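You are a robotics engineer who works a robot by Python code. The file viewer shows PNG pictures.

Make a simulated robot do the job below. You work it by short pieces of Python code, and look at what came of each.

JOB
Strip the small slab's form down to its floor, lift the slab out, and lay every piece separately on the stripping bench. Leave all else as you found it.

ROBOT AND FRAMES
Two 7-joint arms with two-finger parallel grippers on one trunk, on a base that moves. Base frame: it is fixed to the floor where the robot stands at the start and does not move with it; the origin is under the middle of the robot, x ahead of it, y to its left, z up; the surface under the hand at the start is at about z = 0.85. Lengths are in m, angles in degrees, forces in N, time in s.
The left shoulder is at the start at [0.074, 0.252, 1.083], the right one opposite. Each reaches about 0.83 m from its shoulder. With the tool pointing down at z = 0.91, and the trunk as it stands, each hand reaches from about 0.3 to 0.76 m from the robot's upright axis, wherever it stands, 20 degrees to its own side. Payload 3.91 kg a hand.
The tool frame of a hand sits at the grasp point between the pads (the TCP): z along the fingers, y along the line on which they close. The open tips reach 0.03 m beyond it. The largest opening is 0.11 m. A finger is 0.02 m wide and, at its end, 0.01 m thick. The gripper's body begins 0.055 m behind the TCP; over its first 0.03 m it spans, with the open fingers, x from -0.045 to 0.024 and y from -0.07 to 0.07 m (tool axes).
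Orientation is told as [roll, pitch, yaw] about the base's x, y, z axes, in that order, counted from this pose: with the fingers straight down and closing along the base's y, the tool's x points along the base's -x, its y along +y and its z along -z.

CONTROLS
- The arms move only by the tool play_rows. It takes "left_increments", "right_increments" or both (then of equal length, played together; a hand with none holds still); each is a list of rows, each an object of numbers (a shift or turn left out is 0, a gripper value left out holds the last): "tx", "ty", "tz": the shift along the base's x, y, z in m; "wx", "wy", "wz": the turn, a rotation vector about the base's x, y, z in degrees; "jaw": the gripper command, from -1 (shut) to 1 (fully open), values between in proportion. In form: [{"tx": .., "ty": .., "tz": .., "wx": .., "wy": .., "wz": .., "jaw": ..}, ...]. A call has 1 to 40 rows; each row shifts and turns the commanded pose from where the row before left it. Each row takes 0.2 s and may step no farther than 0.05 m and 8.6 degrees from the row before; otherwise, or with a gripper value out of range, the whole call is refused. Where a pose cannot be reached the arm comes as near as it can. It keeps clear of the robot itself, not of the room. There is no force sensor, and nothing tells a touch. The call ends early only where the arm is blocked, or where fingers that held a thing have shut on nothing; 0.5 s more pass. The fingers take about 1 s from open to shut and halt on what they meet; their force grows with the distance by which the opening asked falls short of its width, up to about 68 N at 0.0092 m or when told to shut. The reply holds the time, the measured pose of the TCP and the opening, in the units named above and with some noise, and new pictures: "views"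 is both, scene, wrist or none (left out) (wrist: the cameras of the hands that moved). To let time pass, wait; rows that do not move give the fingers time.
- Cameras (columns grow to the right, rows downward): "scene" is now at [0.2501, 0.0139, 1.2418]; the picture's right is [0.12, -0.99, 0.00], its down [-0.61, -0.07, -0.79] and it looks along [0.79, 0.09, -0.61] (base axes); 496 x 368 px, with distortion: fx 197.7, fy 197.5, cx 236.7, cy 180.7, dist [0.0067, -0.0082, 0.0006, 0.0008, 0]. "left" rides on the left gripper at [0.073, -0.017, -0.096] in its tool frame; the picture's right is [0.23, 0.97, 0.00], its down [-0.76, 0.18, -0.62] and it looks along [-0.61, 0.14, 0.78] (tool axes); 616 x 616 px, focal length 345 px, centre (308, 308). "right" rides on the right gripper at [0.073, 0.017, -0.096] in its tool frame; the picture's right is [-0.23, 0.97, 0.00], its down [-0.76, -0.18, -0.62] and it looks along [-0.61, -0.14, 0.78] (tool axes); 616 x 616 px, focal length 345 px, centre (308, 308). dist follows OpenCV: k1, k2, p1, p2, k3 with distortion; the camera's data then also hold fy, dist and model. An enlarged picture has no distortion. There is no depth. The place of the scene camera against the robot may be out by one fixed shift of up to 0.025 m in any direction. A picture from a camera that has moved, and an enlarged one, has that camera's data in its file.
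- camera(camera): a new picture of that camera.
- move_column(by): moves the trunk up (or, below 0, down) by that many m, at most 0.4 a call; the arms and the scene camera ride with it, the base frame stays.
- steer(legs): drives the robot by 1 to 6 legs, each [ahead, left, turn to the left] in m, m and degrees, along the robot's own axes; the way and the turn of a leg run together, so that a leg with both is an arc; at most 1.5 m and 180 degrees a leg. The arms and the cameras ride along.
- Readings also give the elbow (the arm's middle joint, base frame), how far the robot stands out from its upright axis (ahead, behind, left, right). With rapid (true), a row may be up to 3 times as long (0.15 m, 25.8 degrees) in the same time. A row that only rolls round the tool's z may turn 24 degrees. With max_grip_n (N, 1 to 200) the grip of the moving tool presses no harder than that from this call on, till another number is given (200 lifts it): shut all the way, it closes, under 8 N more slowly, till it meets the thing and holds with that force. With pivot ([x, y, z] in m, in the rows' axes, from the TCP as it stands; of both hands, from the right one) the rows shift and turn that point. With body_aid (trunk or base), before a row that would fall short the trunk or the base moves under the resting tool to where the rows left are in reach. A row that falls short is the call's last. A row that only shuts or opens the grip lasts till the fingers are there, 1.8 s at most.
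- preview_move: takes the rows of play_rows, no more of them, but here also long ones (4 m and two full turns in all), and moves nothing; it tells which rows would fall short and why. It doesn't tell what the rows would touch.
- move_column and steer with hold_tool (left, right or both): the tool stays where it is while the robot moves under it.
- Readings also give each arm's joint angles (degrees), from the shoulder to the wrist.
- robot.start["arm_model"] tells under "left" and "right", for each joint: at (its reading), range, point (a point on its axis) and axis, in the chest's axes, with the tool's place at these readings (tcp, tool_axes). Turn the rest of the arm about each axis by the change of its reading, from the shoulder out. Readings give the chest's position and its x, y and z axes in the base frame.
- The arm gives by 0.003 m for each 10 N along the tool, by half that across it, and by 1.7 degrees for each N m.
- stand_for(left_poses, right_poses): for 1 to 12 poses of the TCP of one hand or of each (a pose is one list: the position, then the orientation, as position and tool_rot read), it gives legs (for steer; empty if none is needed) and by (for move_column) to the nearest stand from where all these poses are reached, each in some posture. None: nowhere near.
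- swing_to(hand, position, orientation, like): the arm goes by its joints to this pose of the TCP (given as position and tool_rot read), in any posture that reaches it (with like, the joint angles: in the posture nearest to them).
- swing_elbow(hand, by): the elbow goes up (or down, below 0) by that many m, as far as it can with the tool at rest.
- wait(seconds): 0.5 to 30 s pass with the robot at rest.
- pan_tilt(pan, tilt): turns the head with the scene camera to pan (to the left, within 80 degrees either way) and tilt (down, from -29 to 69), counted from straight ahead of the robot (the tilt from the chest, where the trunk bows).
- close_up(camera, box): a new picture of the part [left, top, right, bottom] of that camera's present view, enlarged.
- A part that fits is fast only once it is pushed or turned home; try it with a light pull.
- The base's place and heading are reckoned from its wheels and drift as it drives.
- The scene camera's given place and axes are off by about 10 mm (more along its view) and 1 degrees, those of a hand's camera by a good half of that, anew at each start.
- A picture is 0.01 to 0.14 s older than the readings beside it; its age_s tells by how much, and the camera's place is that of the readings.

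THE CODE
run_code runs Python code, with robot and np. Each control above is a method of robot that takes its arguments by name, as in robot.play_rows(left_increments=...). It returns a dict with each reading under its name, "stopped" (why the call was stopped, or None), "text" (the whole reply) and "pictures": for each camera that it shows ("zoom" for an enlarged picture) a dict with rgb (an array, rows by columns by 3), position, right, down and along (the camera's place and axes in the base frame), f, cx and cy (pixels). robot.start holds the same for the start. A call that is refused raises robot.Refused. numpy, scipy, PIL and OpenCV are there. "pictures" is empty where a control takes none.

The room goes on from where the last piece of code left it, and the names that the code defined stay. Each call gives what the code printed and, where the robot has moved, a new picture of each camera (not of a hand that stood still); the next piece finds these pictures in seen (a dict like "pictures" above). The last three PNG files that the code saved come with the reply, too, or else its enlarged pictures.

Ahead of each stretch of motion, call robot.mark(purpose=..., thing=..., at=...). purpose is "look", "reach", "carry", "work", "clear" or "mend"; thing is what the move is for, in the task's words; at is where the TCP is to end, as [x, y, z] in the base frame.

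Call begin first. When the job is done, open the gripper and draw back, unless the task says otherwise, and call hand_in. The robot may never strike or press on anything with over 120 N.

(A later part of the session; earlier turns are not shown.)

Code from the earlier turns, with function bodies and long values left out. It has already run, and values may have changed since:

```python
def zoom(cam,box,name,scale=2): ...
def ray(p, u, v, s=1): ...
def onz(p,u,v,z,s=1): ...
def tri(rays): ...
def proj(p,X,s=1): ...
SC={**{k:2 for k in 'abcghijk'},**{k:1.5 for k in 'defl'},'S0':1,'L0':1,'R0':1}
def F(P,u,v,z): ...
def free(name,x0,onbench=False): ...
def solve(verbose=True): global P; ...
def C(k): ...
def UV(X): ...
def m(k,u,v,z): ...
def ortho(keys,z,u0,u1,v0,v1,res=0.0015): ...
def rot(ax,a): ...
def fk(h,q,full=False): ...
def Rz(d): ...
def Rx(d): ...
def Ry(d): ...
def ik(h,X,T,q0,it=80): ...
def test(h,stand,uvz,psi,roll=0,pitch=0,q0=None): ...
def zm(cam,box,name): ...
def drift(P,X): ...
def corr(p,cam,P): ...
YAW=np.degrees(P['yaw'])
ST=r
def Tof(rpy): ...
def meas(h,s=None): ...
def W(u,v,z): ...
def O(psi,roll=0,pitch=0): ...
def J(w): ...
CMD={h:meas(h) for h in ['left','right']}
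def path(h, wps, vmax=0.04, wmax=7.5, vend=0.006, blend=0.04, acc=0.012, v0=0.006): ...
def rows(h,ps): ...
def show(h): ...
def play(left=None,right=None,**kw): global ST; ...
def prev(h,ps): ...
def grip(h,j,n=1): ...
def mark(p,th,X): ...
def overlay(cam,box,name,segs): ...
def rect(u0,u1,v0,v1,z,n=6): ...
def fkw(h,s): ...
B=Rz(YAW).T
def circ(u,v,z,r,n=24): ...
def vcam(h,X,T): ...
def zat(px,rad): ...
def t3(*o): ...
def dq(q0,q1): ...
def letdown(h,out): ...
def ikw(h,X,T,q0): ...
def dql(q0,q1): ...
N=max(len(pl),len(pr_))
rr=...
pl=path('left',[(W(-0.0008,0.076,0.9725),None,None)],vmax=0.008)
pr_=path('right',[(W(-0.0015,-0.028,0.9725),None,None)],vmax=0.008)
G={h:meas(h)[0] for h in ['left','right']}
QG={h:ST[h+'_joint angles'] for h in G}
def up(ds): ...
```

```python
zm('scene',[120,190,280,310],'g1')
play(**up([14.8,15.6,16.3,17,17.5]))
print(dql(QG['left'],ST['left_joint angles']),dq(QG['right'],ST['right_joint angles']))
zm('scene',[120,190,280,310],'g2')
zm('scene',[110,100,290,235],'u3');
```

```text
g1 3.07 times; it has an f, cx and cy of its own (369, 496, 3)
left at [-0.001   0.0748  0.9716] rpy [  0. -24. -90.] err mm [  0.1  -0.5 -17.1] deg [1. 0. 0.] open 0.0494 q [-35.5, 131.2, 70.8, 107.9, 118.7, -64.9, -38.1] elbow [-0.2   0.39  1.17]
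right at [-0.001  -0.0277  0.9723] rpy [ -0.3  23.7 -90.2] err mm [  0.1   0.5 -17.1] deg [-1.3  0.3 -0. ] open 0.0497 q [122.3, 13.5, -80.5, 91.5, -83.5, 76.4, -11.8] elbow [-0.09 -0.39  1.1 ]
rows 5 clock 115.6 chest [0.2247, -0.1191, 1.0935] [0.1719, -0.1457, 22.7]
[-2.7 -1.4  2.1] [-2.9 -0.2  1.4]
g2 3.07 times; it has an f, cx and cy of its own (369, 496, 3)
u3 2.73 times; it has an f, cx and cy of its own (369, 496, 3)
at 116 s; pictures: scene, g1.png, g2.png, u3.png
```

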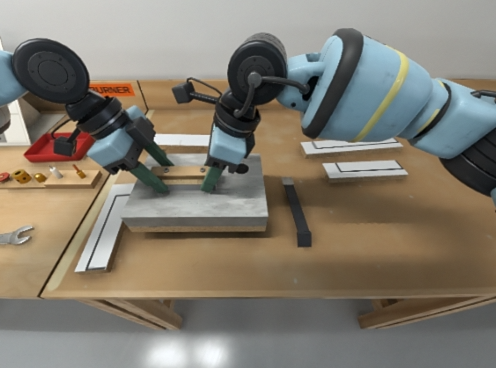

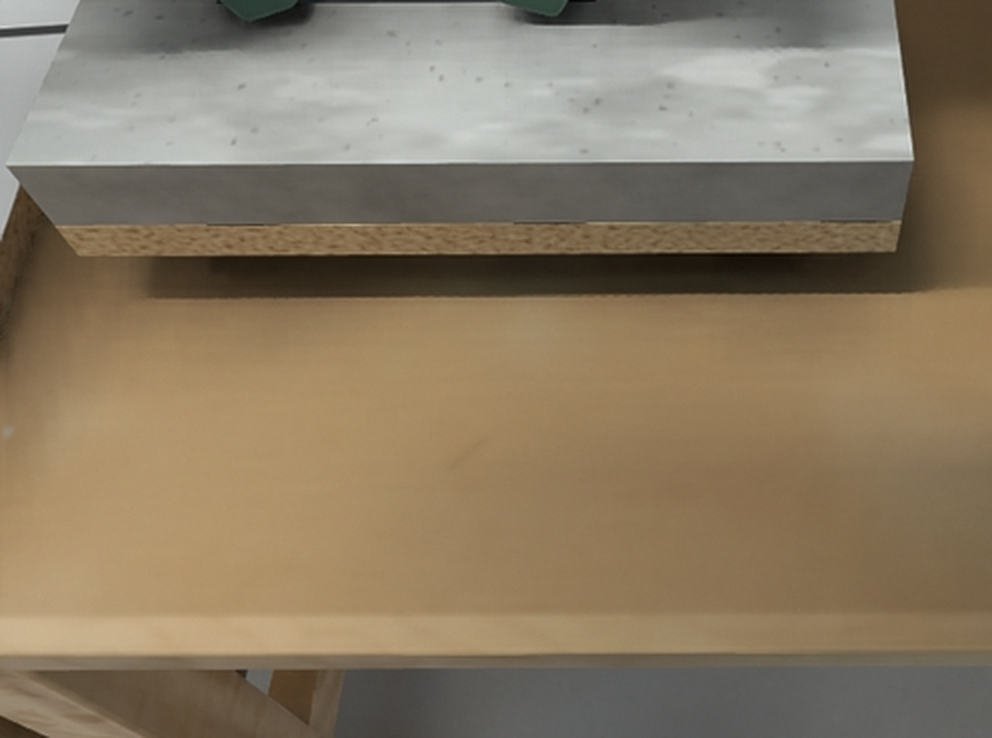

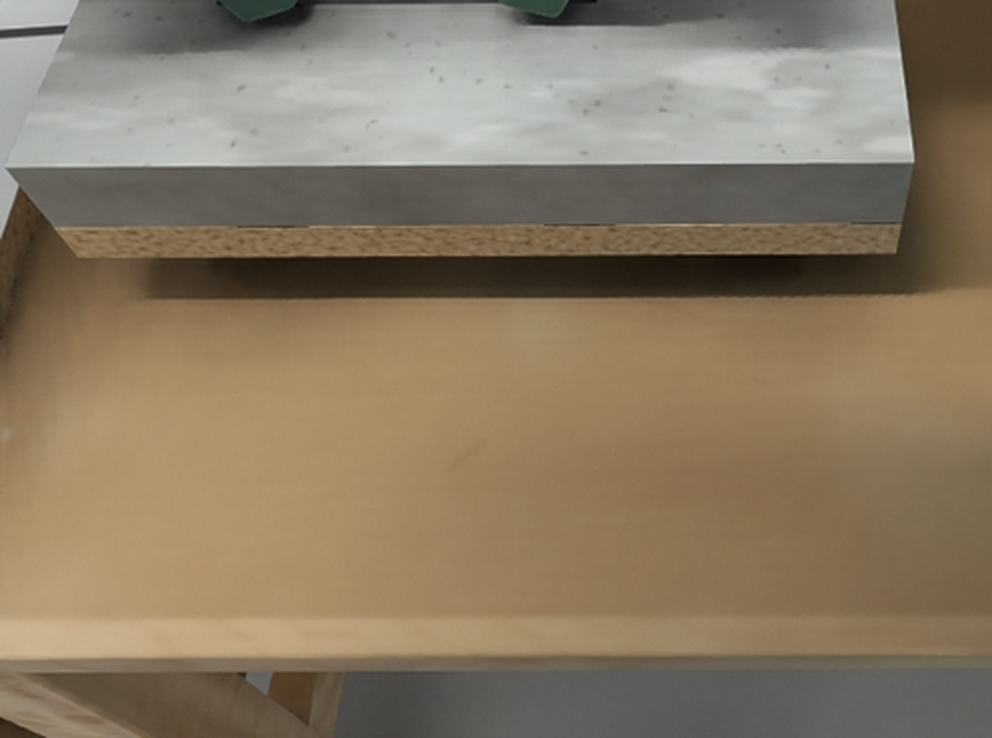

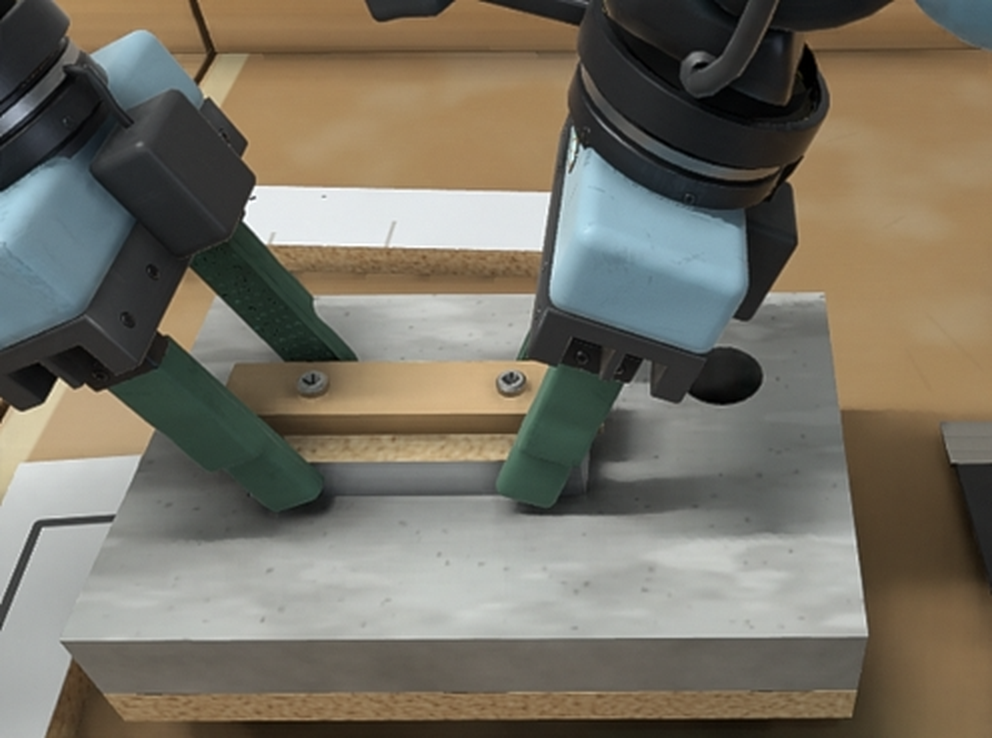

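```python
mark('clear',"block-out",G['right']+[0,0,0.05])
d=up([11,5,1]);d['right'].append((d['right'][-1][0],d['right'][-1][1],J(0.07)))
play(**d)
mark('reach',"pry bar",W(-0.063,-0.211,0.884))
pr_=path('right',[(W(-0.002,-0.05,1.02),O(-95,0,25),None),(W(-0.066,-0.213,1.0),O(-180,0,25),J(0.046)),(W(-0.065,-0.212,0.915),None,None)],blend=0.03)
rr=prev('right',pr_)
if 'every row' in rr['text']: play(right=pr_)
zm('right',[130,20,490,380],'b1');zm('scene',[250,160,370,260],'b2');
```

```text
left at [-0.001   0.0748  0.9716] rpy [  0. -24. -90.] err mm [ 0.1 -0.5 -0.6] deg [1. 0. 0.] open 0.0494 q [-35.8, 131.5, 70.6, 107.1, 119.0, -64.9, -38.7] elbow [-0.2   0.39  1.17]
right at [-0.0004 -0.0269  0.973 ] rpy [ -0.1  24.8 -90.3] err mm [0.7 1.3 0.1] deg [-0.2  0.1 -0.2] open 0.0697 q [121.7, 13.6, -80.3, 91.1, -83.6, 75.6, -12.4] elbow [-0.09 -0.4   1.09]
rows 4 clock 116.9 chest [0.2222, -0.1213, 1.0933] [0.1719, -0.1457, 22.7]
18 every row is in reach
right at [-0.0654 -0.2109  0.9139] rpy [ -0.2  24.9 179.8] err mm [-0.4  1.1 -1.1] deg [ 0.2  0.1 -0.1] open 0.0465 q [125.4, 36.6, -94.0, 133.0, -113.1, 89.3, 97.3] elbow [-0.14 -0.52  1.1 ]
rows 18 clock 120.8 chest [0.2222, -0.1212, 1.0938] [0.1719, -0.1457, 22.7]
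b1 1.71 times; it has an f, cx and cy of its own (616, 616, 3)
b2 3.69 times; it has an f, cx and cy of its own (369, 496, 3)
at 121 s; pictures: scene, right, b1.png, b2.png
```

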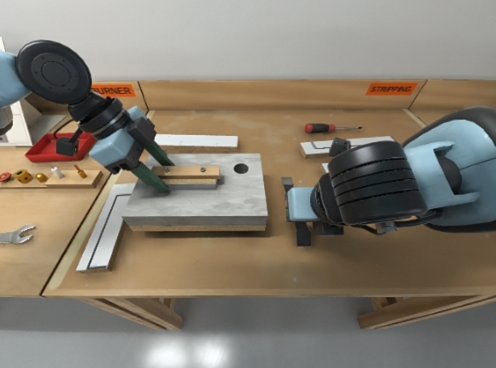

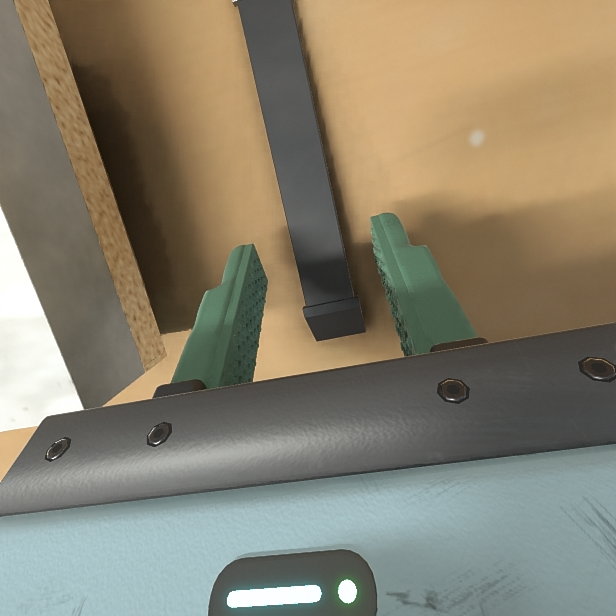

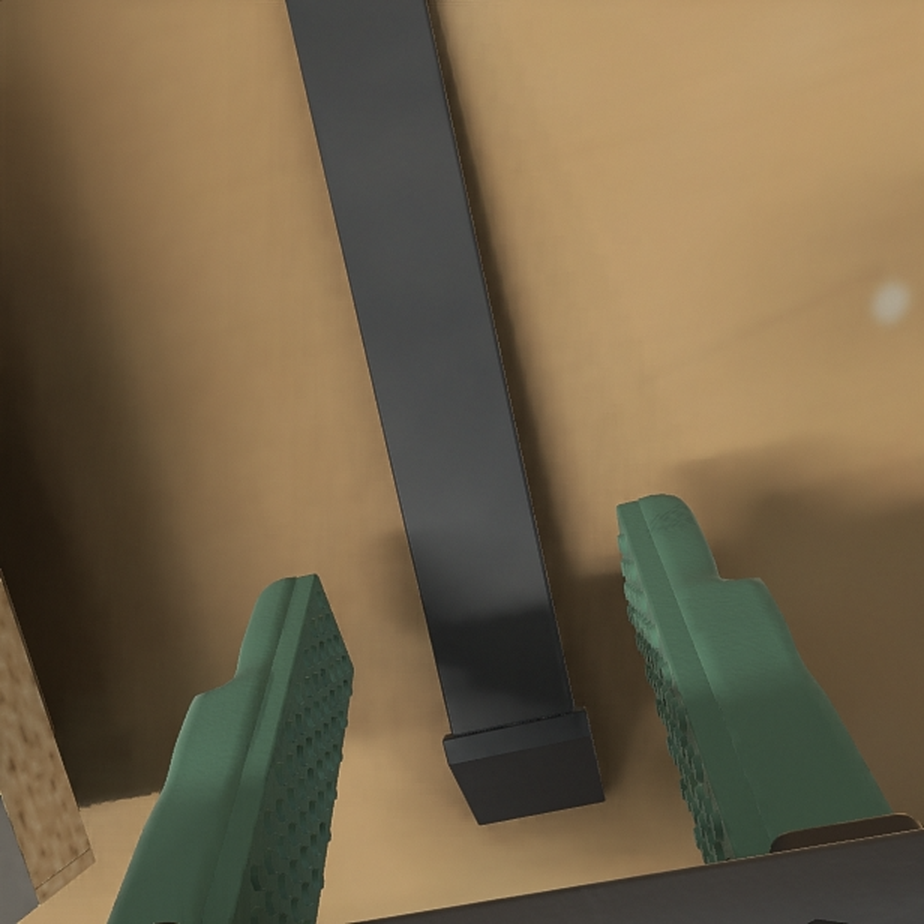

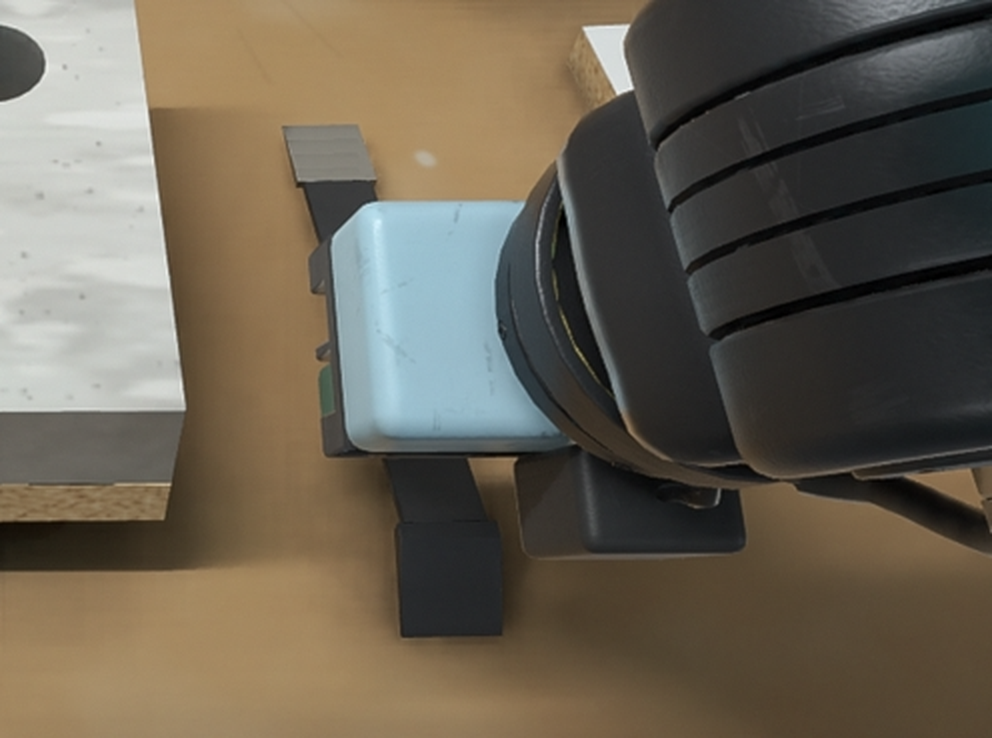

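```python
print('knee L',t3(('v',301,30),('b1',453,734),('s',719,497),('k',768,535)))
print('knee R',t3(('v',196,102),('b1',572,711),('s',812,495),('k',815,490)))
XBAR=W(-0.063,-0.2112,0.8848);TBAR=O(-179.3,0,25)
play(right=path('right',[(XBAR,TBAR,None)],vmax=0.015,vend=0.004)+[(XBAR,TBAR,-1)])
Xg,Tg=meas('right')
TIP=Tg.T@(W(0.0925,UV(Xg)[1]+0.002,0.8505)-Xg);TIP[1]=0;print(TIP)
def barpose(u,v,z,al,psi=-90):
    T=O(psi,0,25+6-al);return W(u,v,z)-T@TIP,T
if ST['right_opening']>0.02:
    X1,T1=barpose(0,-0.056,0.948,22)
    mark('carry',"pry bar",X1)
    pr_=path('right',[(W(-0.06,-0.213,1.0),O(-175,0,22),None),(X1+[0,0,0.015]+Rz(YAW)@[0,-0.012,0],O(-95,0,11),None),(X1,T1,None)],blend=0.03)
    rr=prev('right',pr_);print(np.array([UV(x+t@TIP) for x,t,j in pr_]).round(3))
    if 'every row' in rr['text']: play(right=pr_)
zm('scene',[170,100,330,220],'b2');
```

```text
knee L (array([-0.0773, -0.1982,  0.8672]), [0.0016, 0.0014, 0.0003, 0.0009])
knee R (array([-0.0773, -0.2216,  0.8677]), [0.0017, 0.0015, 0.0008, 0.0004])
right at [-0.0625 -0.2098  0.883 ] rpy [  -0.1   24.9 -179.7] err mm [ 0.5  1.4 -1.8] deg [ 0.1  0.1 -0.3] open 0.0233 q [123.3, 36.1, -97.6, 132.6, -117.7, 87.1, 98.0] elbow [-0.14 -0.52  1.09]
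rows 4 clock 122.3 chest [0.2236, -0.1218, 1.0918] [0.1719, -0.1457, 22.7]
[0.1269 0.     0.0947]
18 every row is in reach
[[ 0.092 -0.208  0.863]
 [ 0.092 -0.206  0.885]
 [ 0.093 -0.204  0.917]
 [ 0.093 -0.199  0.949]
 [ 0.094 -0.184  0.961]
 [ 0.095 -0.166  0.961]
 [ 0.092 -0.148  0.962]
 [ 0.088 -0.132  0.963]
 [ 0.082 -0.116  0.963]
 [ 0.074 -0.103  0.964]
 [ 0.064 -0.091  0.964]
 [ 0.053 -0.082  0.965]
 [ 0.041 -0.074  0.966]
 [ 0.029 -0.069  0.967]
 [ 0.019 -0.067  0.967]
 [ 0.011 -0.064  0.964]
 [ 0.004 -0.059  0.954]
 [ 0.    -0.056  0.948]]
right at [ 0.0003 -0.1953  1.021 ] rpy [  0.    9.  -90.2] err mm [ 0.3  0.9 -0.7] deg [ 0.  -0.  -0.2] open 0.0226 q [130.6, 31.6, -80.7, 99.6, -76.3, 94.1, -19.7] elbow [-0.13 -0.5   1.14]
rows 18 clock 126.4 chest [0.2236, -0.1218, 1.0921] [0.1719, -0.1457, 22.7]
b2 3.07 times; it has an f, cx and cy of its own (369, 496, 3)
at 126 s; pictures: scene, right, b2.png
```

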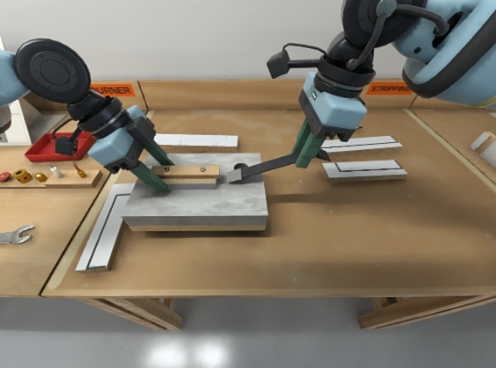

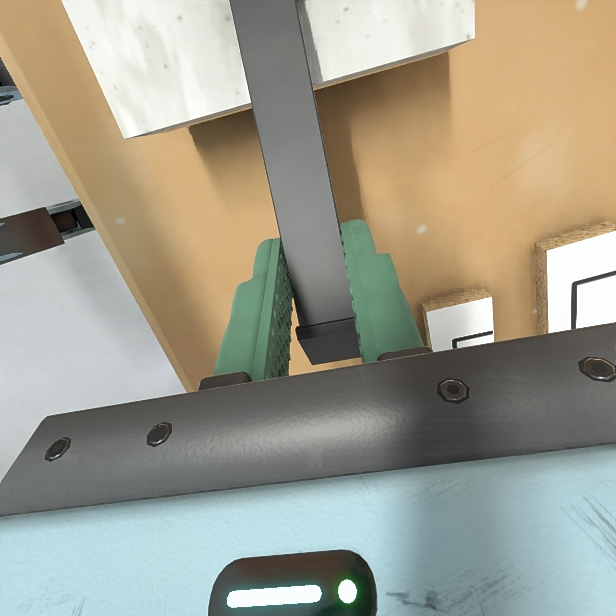

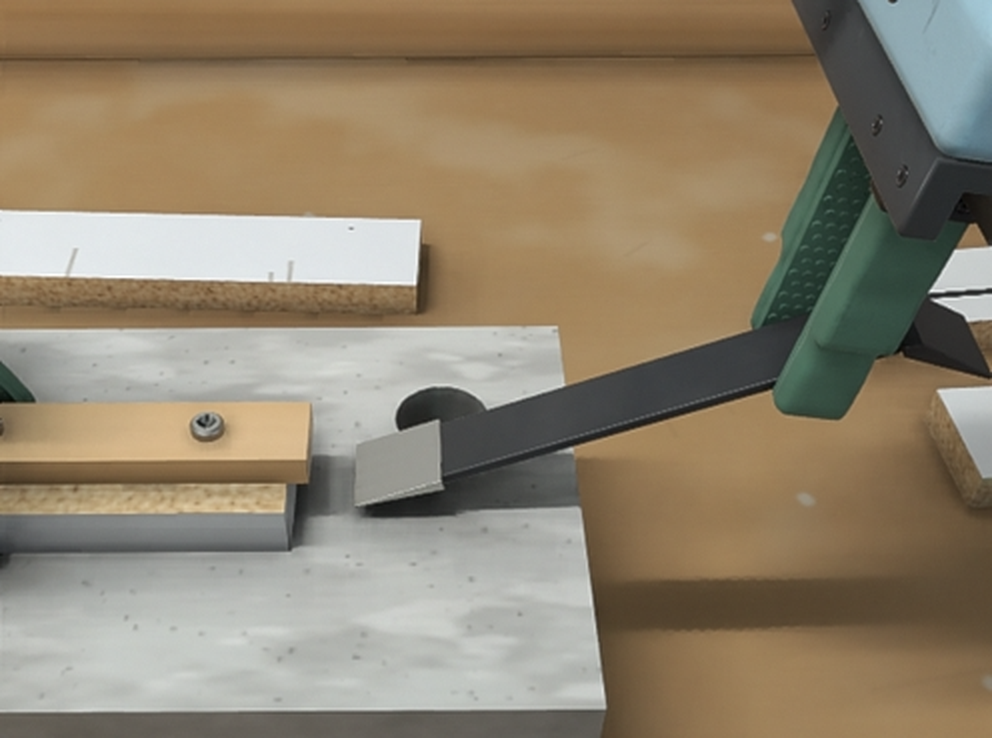

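```python
zm('scene',[200,155,260,200],'b3')
def onu(k,a,b,u):
    o,d=ray(C(k),a,b,SC[k]);o=UV(o);d=B@d;return o+d*(u-o[0])/d[0]
print(onu('b2',357,443,0.014),onu('b2',355,505,-0.014),'root',onu('b2',440,420,0.014),onu('b2',443,482,-0.014))
print('block base',onu('b2',291,549,-0.0255),'top',onu('b2',285,512,-0.0255),'cleat',onu('b2',307,459,-0.013),onu('b2',311,402,0.0125),'slab',onu('b2',607,708,-0.0855))
```

```text
b3 8.18 times; it has an f, cx and cy of its own (369, 496, 3)
[ 0.014  -0.0554  0.9456] [-0.014  -0.0556  0.9457] root [ 0.014  -0.0831  0.956 ] [-0.014  -0.0837  0.9562]
block base [-0.0255 -0.0353  0.9378] top [-0.0255 -0.0349  0.9555] cleat [-0.013  -0.0417  0.966 ] [ 0.0125 -0.0415  0.9659] slab [-0.0855 -0.1292  0.9384]
at 126 s; pictures: b3.png
```

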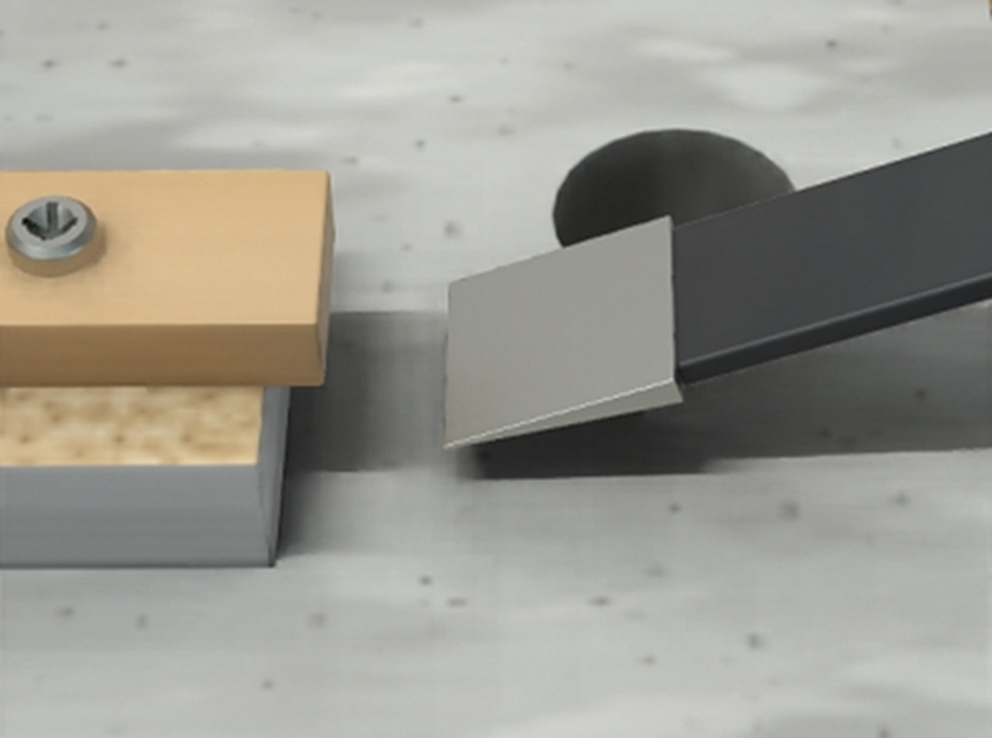

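```python
X2,T2=barpose(0,-0.039,0.9405,22);X3,T3=barpose(0,-0.031,0.9375,22)
mark('work',"block-out",X3)
pr_=path('right',[(X2,T2,None),(X3,T3,None)],vmax=0.005,v0=0.004,vend=0.002,blend=0.002)
pl=up(np.linspace(2,10,len(pr_)))['left']
play(left=pl,right=pr_)
zm('scene',[150,130,290,235],'b3');
```

```text
left at [-0.001   0.0749  0.9716] rpy [ -0.  -24.2 -90. ] err mm [ 0.1 -0.4 -9.6] deg [0.8 0.  0. ] open 0.0494 q [-35.1, 131.2, 70.1, 107.4, 119.4, -64.5, -38.9] elbow [-0.2   0.39  1.17]
right at [ 0.0015 -0.1743  1.0145] rpy [ -0.1   9.1 -90.3] err mm [ 1.5 -3.1  3.3] deg [ 0.1  0.1 -0.2] open 0.0226 q [129.9, 28.4, -81.1, 98.3, -77.2, 93.1, -18.1] elbow [-0.12 -0.48  1.13]
rows 6 clock 127.8 chest [0.2239, -0.1223, 1.0921] [0.172, -0.1459, 22.7]
b3 3.51 times; it has an f, cx and cy of its own (369, 496, 3)
at 128 s; pictures: scene, right, b3.png
```

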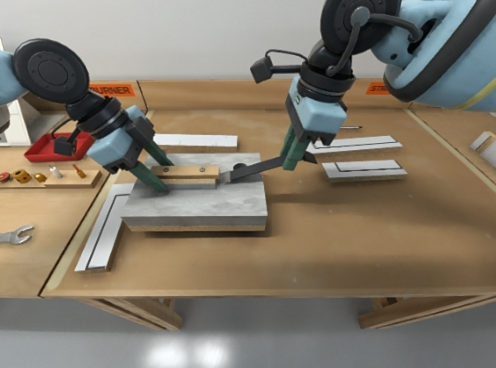

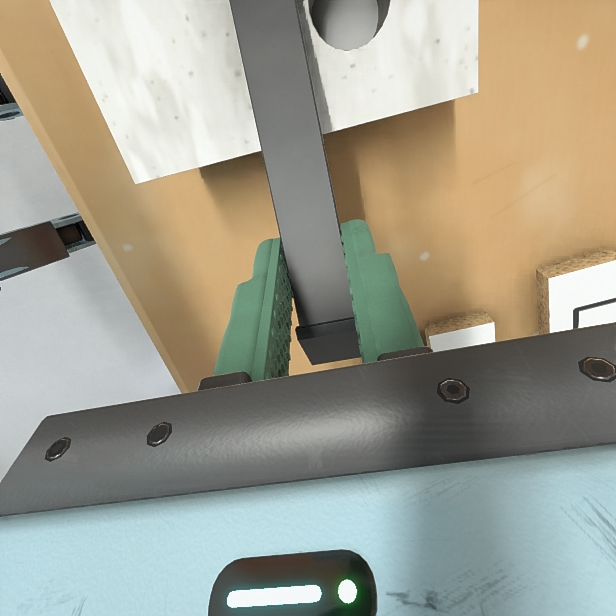

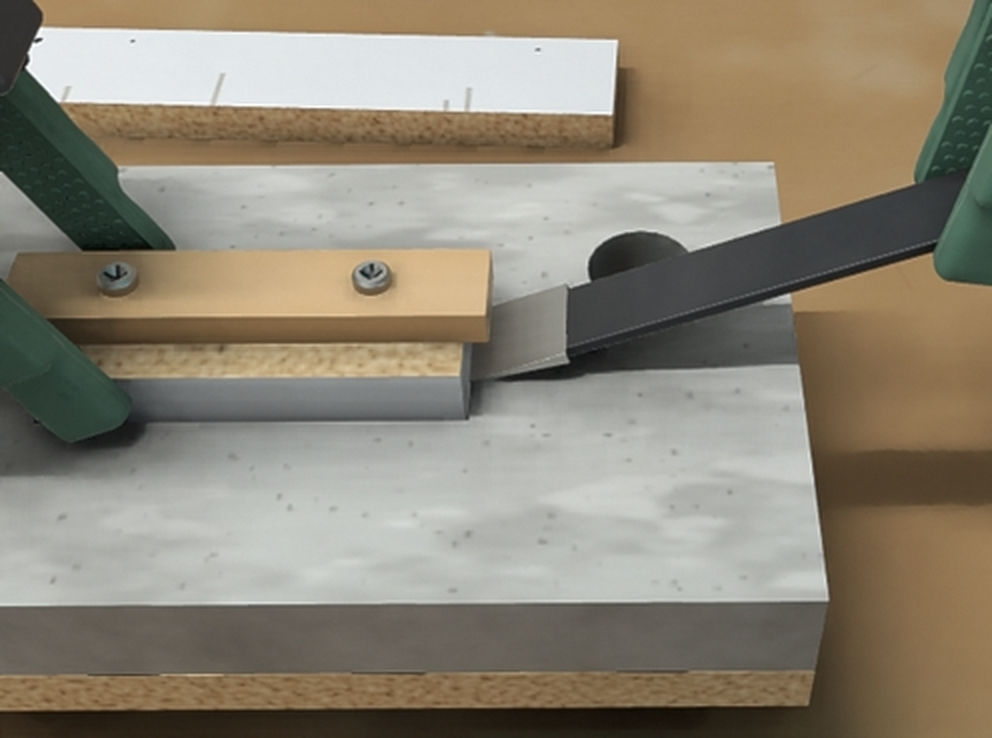

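```python
def lever(al,push=0.005,z=0.940):
    return (*barpose(0.001,-0.036+push*np.cos(np.radians(al)),z-push*np.sin(np.radians(al)),al),-1)
play(right=[lever(a) for a in [20,17,13.5,10,7,5]])
show('left')
zm('scene',[150,130,330,265],'b3');
```

```text
right at [ 0.0025 -0.19    0.9708] rpy [ -0.3  26.1 -90. ] err mm [ 1.5 -3.4  1.7] deg [0.1 0.3 0.2] open 0.0226 q [118.6, 39.4, -76.6, 105.2, -77.8, 78.2, -24.4] elbow [-0.15 -0.53  1.08]
rows 6 clock 129.3 chest [0.224, -0.1222, 1.0921] [0.1719, -0.1457, 22.7]
left at [-0.001   0.0749  0.9716] rpy [ -0.  -24.2 -90. ] err mm [ 0.1 -0.4 -9.6] deg [0.8 0.  0. ] open 0.0494 q [-35.1, 131.2, 70.1, 107.4, 119.4, -64.5, -38.9] elbow [-0.2   0.39  1.17]
b3 2.73 times; it has an f, cx and cy of its own (369, 496, 3)
at 129 s; pictures: scene, right, b3.png
```

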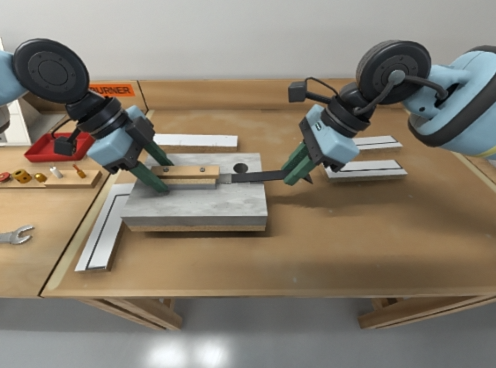

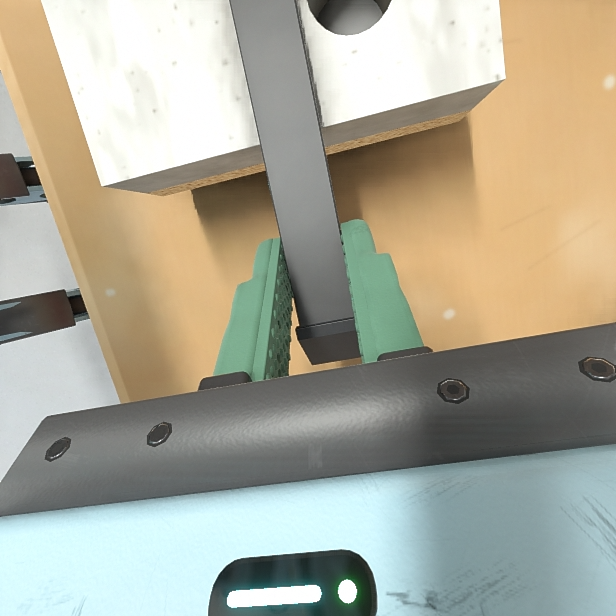

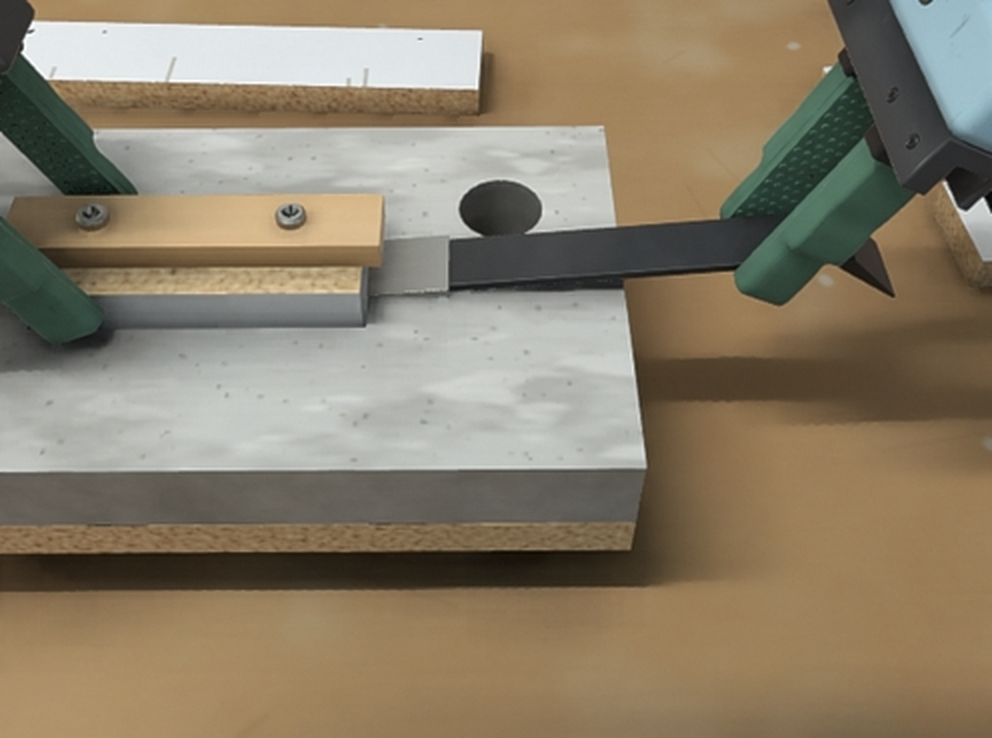

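```python
seq=[(*barpose(0.001,v,z,a),-1) for v,z,a in [(-0.036,0.9415,4.5),(-0.0372,0.946,2),(-0.0372,0.951,-1.5),(-0.0372,0.955,-4.5),(-0.037,0.957,-6.5)]]
Xl,Tl,_=seq[-1]
seq+=[(Xl+Rz(YAW)@[0,0.25*d,-d],Tl,-1) for d in [0.003,0.006,0.009,0.011]]
play(right=seq,left=up([10]*5+[11.5,13,14,15])['left'])
zm('scene',[150,130,330,265],'b3');zm('scene',[195,155,255,200],'b4');
```

```text
left at [-0.0009  0.0749  0.9716] rpy [  0.  -24.1 -90. ] err mm [  0.2  -0.4 -14.6] deg [0.9 0.  0. ] open 0.0494 q [-35.0, 131.4, 70.0, 107.5, 119.4, -64.5, -38.7] elbow [-0.2   0.39  1.17]
right at [ 0.0017 -0.1932  0.9505] rpy [  0.1  39.  -90. ] err mm [ 0.7 -0.6  6.6] deg [ 1.5 -0.1 -0. ] open 0.0226 q [109.8, 45.2, -72.6, 107.7, -75.4, 67.1, -31.3] elbow [-0.17 -0.56  1.04]
rows 9 clock 131.4 chest [0.225, -0.1209, 1.0921] [0.172, -0.1458, 22.7]
b3 2.73 times; it has an f, cx and cy of its own (369, 496, 3)
b4 8.18 times; it has an f, cx and cy of its own (369, 496, 3)
at 131 s; pictures: scene, right, b3.png, b4.png
```

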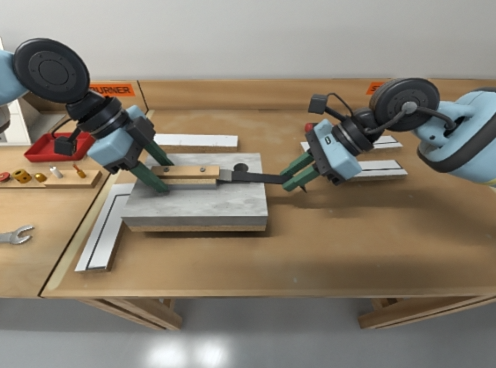

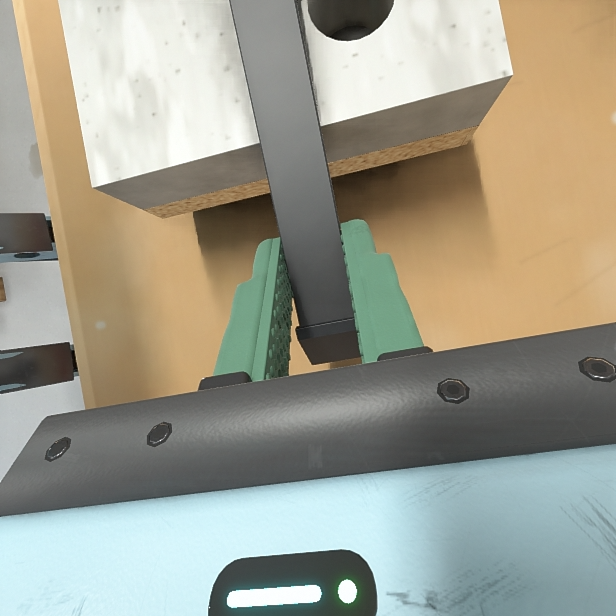

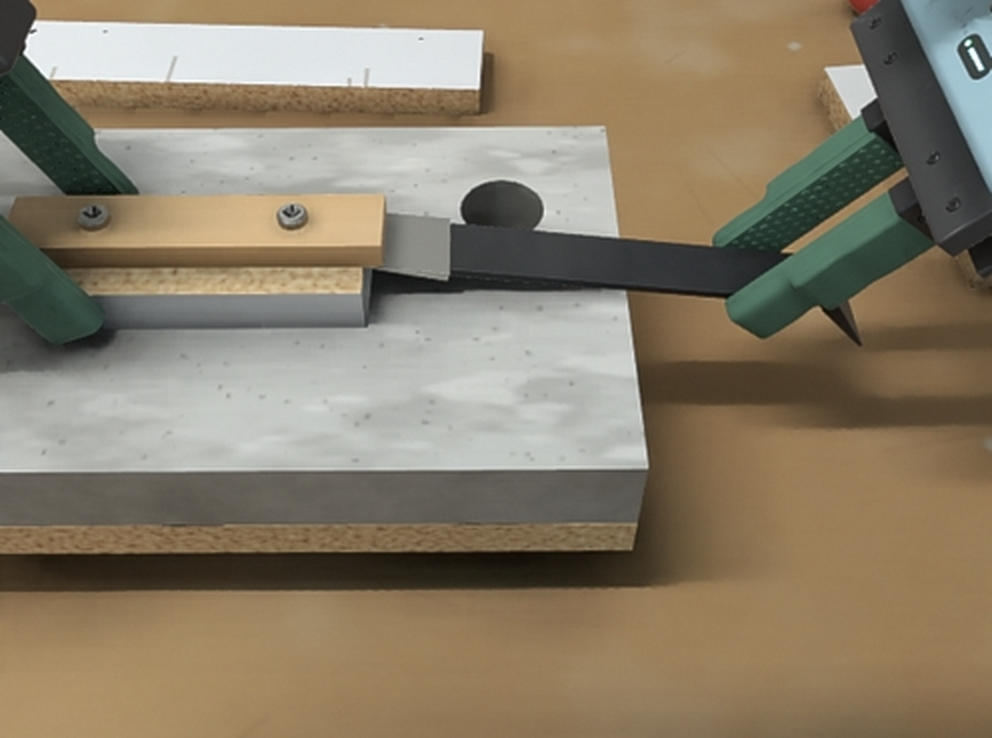

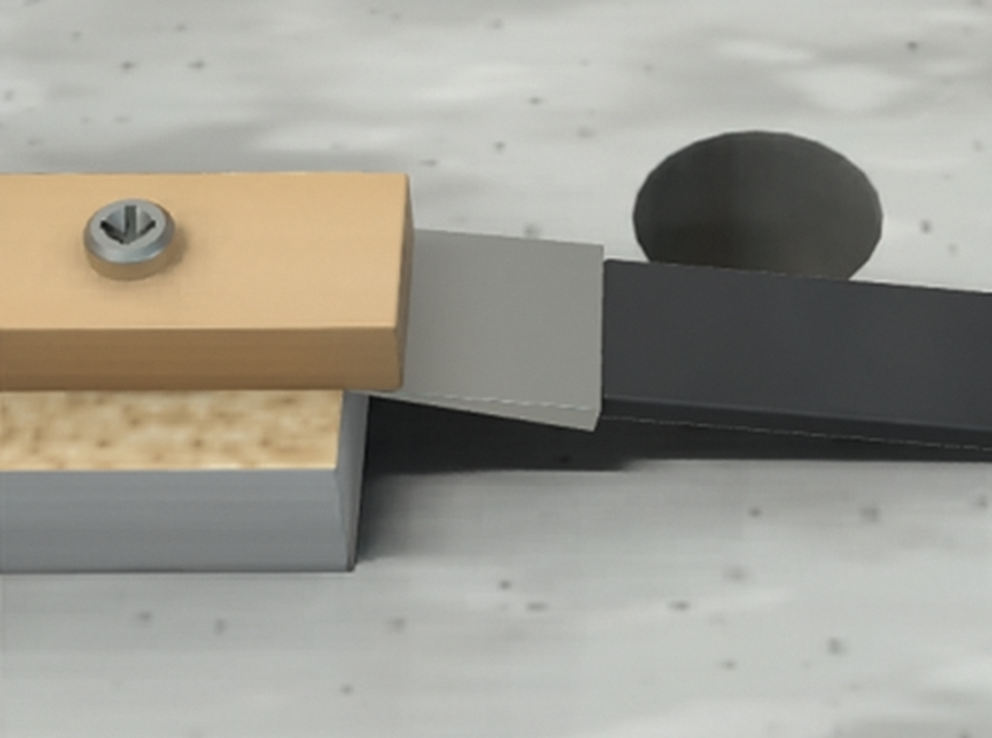

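```python
Xm,Tm=meas('right')
seq=[(Xm+Rz(YAW)@[0,0.22*d,-d],O(-90,0,p),-1) for d,p in [(0.008,38.3),(0.010,38.8),(0.012,39.1),(0.0135,39.3),(0.015,39.4)]]
play(right=seq,left=up([15.5,16,16.5,17,17.5])['left'])
zm('scene',[150,130,330,265],'b3');
```

```text
left at [-0.001   0.0747  0.9717] rpy [ -0.  -23.8 -90. ] err mm [  0.1  -0.6 -17. ] deg [1.2 0.  0. ] open 0.0494 q [-34.9, 131.6, 69.9, 107.2, 119.3, -64.7, -38.7] elbow [-0.2   0.39  1.17]
right at [ 0.0015 -0.194   0.9498] rpy [  0.2  39.5 -89.7] err mm [-0.2 -4.1 14.3] deg [ 0.1 -0.2  0.2] open 0.0226 q [109.3, 45.0, -72.4, 107.2, -75.3, 67.0, -32.1] elbow [-0.17 -0.56  1.04]
rows 5 clock 132.5 chest [0.2248, -0.1216, 1.0926] [0.1719, -0.1458, 22.7]
b3 2.73 times; it has an f, cx and cy of its own (369, 496, 3)
at 133 s; pictures: scene, b3.png
```

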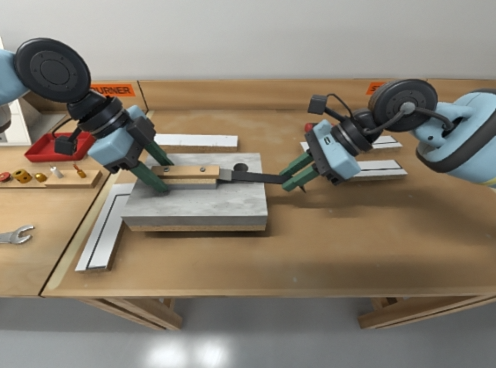

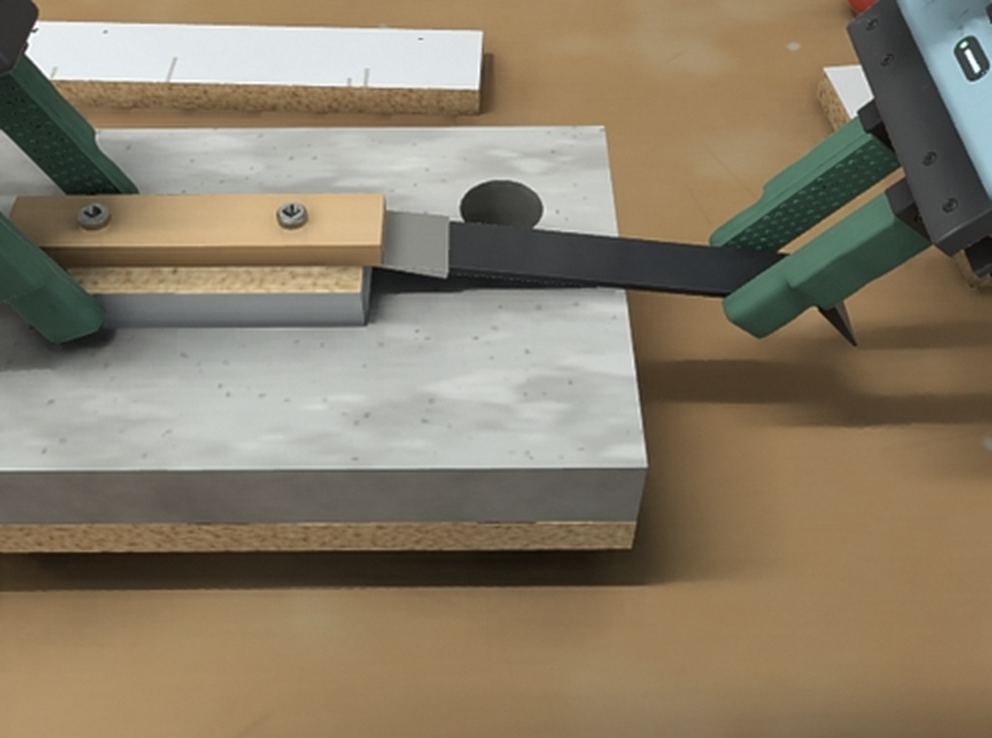

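```python
XBm,TBm=meas('right')
seq=[(XBm+Rz(YAW)@[0,0.22*d,-d],O(-90,0,39.3),-1) for d in [0.009,0.004,0.002]]
d=up([11,5,1])['left'];d.append((d[-1][0],d[-1][1],J(0.068)))
mark('clear',"block-out",W(0,0.14,1.0))
play(right=seq,left=d)
pl=path('left',[(W(-0.001,0.14,0.995),O(-85,0,-32),None),(W(-0.001,0.15,0.975),O(-8,-80,0),J(0.024)),(W(-0.001,0.131,0.965),O(0,-86),None)],blend=0.02)
rr=prev('left',pl)
q=ST['left_joint angles']
for x,t,j in pl[::3]+[pl[-1]]:
    o=ikw('left',x,t,q);q=o[0];w=(j+1)*0.055/2
    print(o,[UV(x+t@[0,s*(w+0.01),0.03]).round(3) for s in (1,-1)])
```

```text
left at [-0.0001  0.0751  0.9695] rpy [ -0.  -24.8 -90.1] err mm [ 1.  -0.1 -2.7] deg [ 0.2 -0.  -0.1] open 0.0678 q [-35.5, 131.2, 69.9, 107.2, 119.6, -63.7, -39.5] elbow [-0.2   0.39  1.17]
right at [ 0.0009 -0.194   0.9501] rpy [  0.1  39.2 -90. ] err mm [-0.6 -0.5  2.3] deg [-0.1 -0.1 -0. ] open 0.0226 q [110.1, 45.2, -73.6, 107.3, -75.0, 66.3, -31.8] elbow [-0.17 -0.56  1.04]
rows 4 clock 134.5 chest [0.2241, -0.1233, 1.094] [0.1719, -0.1457, 22.7]
19 left hand would fall short: row 16, 17, 19 (row 16: joint 1, 5 at its end (1 is at the shoulder); short by 0.005 m and 6.0 degrees; another posture of the arm reaches the last pose; with body_aid the robot looks for a place from which the rows are in reach)
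(array([-34., 129.,  69., 108., 121., -63., -41.]), np.float64(0.0), 18, array([-0.21,  0.4 ,  1.17])) [array([0.043, 0.074, 0.949]), array([-0.045,  0.072,  0.949])]
(array([-34., 120.,  69., 104., 130., -67., -45.]), np.float64(0.0), 27, array([-0.25,  0.43,  1.15])) [array([0.04 , 0.13 , 0.964]), array([-0.043,  0.118,  0.973])]
(array([-42., 120.,  73.,  97., 142., -71., -37.]), np.float64(0.0), 22, array([-0.24,  0.43,  1.13])) [array([0.026, 0.132, 0.951]), array([-0.037,  0.113,  0.984])]
(array([-49., 119.,  77.,  92., 152., -74., -27.]), np.float64(0.0), 12, array([-0.24,  0.43,  1.11])) [array([0.012, 0.131, 0.945]), array([-0.027,  0.111,  0.991])]
(array([-56., 117.,  80.,  91., 163., -73., -17.]), np.float64(0.0), 1, array([-0.24,  0.44,  1.09])) [array([0.001, 0.128, 0.945]), array([-0.016,  0.113,  0.993])]
(array([-66., 115.,  90.,  92., 164., -69.,  -7.]), np.float64(0.0244), 0, array([-0.26,  0.45,  1.06])) [array([-0.004,  0.122,  0.947]), array([-0.005,  0.114,  0.991])]
(array([-66., 113.,  90.,  98., 164., -58., -11.]), np.float64(0.0606), 0, array([-0.27,  0.45,  1.06])) [array([-0.001,  0.103,  0.941]), array([-0.001,  0.1  ,  0.985])]
(array([-66., 113.,  90.,  98., 164., -58., -11.]), np.float64(0.0606), 0, array([-0.27,  0.45,  1.06])) [array([-0.001,  0.103,  0.941]), array([-0.001,  0.1  ,  0.985])]
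at 135 s; pictures: scene, left
```

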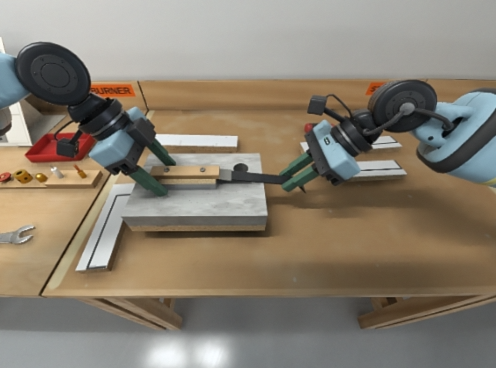

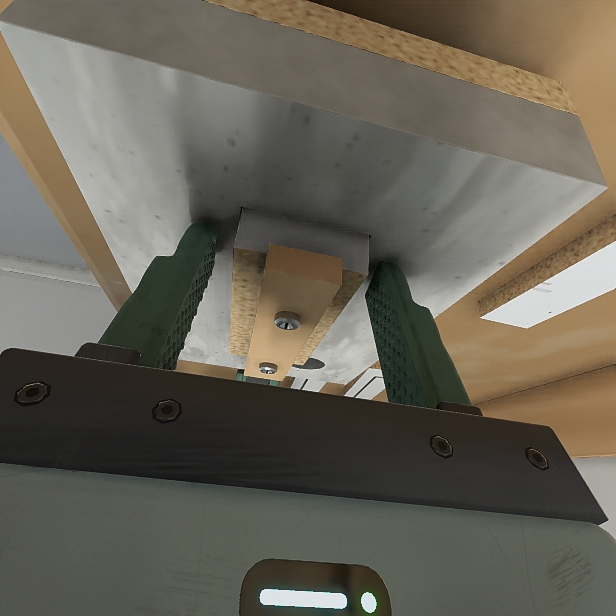

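```python
def hookpose(psi,tilt,v,zlow,w,u=-0.001):
    T=O(psi,-(90-tilt));n=T[:,1]*np.sign(T[2,1])
    return W(u,v,zlow)+n*w/2-T[:,2]*0.03,T
for psi,tilt in [(0,12),(0,16),(0,20),(10,12),(10,16),(-8,12),(20,12),(20,6)]:
    Xa,Ta=hookpose(psi,tilt,0.105,0.953,0.024);Xb_,_=hookpose(psi,tilt,0.0855,0.951,0.024)
    pl=path('left',[(W(-0.001,0.14,0.995),O(-85,0,-32),None),(W(-0.001,0.15,0.982),O(psi-8,-(84-tilt),0),J(0.024)),(Xa,Ta,None),(Xb_,None,None),(Xb_+[0,0,0.022],None,None)],blend=0.01)
    print(psi,tilt,end=' ');prev('left',pl)
    print('   ',ikw('left',Xb_,Ta,[-56,117,80,91,160,-73,-17]))
```

```text
0 12 20 left hand would fall short: row 18 (row 18: joint 1, 5 at its end (1 is at the shoulder); short by 0.016 m and 2.0 degrees; another posture of the arm reaches the last pose; with body_aid the robot looks for a place from which the rows are in reach)
    (array([-66., 114.,  88., 101., 164., -54.,  -2.]), np.float64(0.0132), 0, array([-0.26,  0.45,  1.06]))
0 16 20 every row is in reach
    (array([-61., 114.,  82., 102., 164., -53.,   0.]), np.float64(0.0011), 0, array([-0.26,  0.45,  1.07]))
0 20 19 every row is in reach
    (array([-56., 114.,  79., 103., 161., -52.,   4.]), np.float64(0.0), 3, array([-0.26,  0.45,  1.09]))
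10 12 20 left hand would fall short: row 18 (row 18: joint 1, 5 at its end (1 is at the shoulder); short by 0.008 m and 2.0 degrees; another posture of the arm reaches the last pose; with body_aid the robot looks for a place from which the rows are in reach)
    (array([-66., 109.,  87., 110., 164., -40.,  -1.]), np.float64(0.013), 0, array([-0.29,  0.46,  1.07]))
10 16 20 every row is in reach
    (array([-58., 109.,  78., 111., 164., -39.,   3.]), np.float64(0.0), 0, array([-0.29,  0.46,  1.08]))
-8 12 19 left hand would fall short: row 17 (row 17: joint 1, 5 at its end (1 is at the shoulder); short by 0.008 m and 2.0 degrees; another posture of the arm reaches the last pose; with body_aid the robot looks for a place from which the rows are in reach)
    (array([-66., 118.,  89.,  94., 164., -64.,  -4.]), np.float64(0.0121), 0, array([-0.24,  0.44,  1.06]))
20 12 21 every row is in reach
    (array([-66., 104.,  85., 118., 164., -26.,   2.]), np.float64(0.0091), 0, array([-0.31,  0.47,  1.07]))
20 6 21 left hand would fall short: row 17, 18 (row 17: joint 1, 5 at its end (1 is at the shoulder); short by 0.005 m and 6.0 degrees; another posture of the arm reaches the last pose; with body_aid the robot looks for a place from which the rows are in reach)
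    (array([-66., 104.,  90., 118., 164., -27., -13.]), np.float64(0.088), 0, array([-0.32,  0.47,  1.07]))
at 135 s; pictures: scene
```

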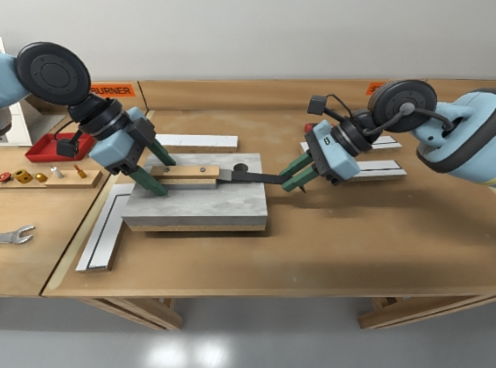

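```python
Xa,Ta=hookpose(0,16,0.099,0.952,0.024)
pl=path('left',[(W(-0.001,0.14,0.995),O(-85,0,-32),None),(W(-0.001,0.15,0.982),O(-8,-68,0),J(0.024)),(Xa,Ta,None)],blend=0.02)
rr=prev('left',pl)
mark('reach',"block-out",hookpose(0,16,0.0855,0.95,0.024)[0])
if 'every row' in rr['text']: play(left=pl)
zm('scene',[110,145,190,205],'b3');zm('left',[190,150,390,350],'b4');
```

```text
18 every row is in reach
left at [-0.0007  0.1243  0.9716] rpy [-73.8  -0.1  -0.3] err mm [ 0.3 -0.2 -0.2] deg [ 0.2 -0.1 -0.3] open 0.0239 q [-58.9, 112.9, 80.3, 101.2, 165.0, -54.8, -0.6] elbow [-0.27  0.45  1.08]
rows 18 clock 138.4 chest [0.2246, -0.1219, 1.0916] [0.1719, -0.1457, 22.7]
b3 6.14 times; it has an f, cx and cy of its own (369, 496, 3)
b4 3.08 times; it has an f, cx and cy of its own (616, 616, 3)
at 138 s; pictures: scene, left, b3.png, b4.png
```

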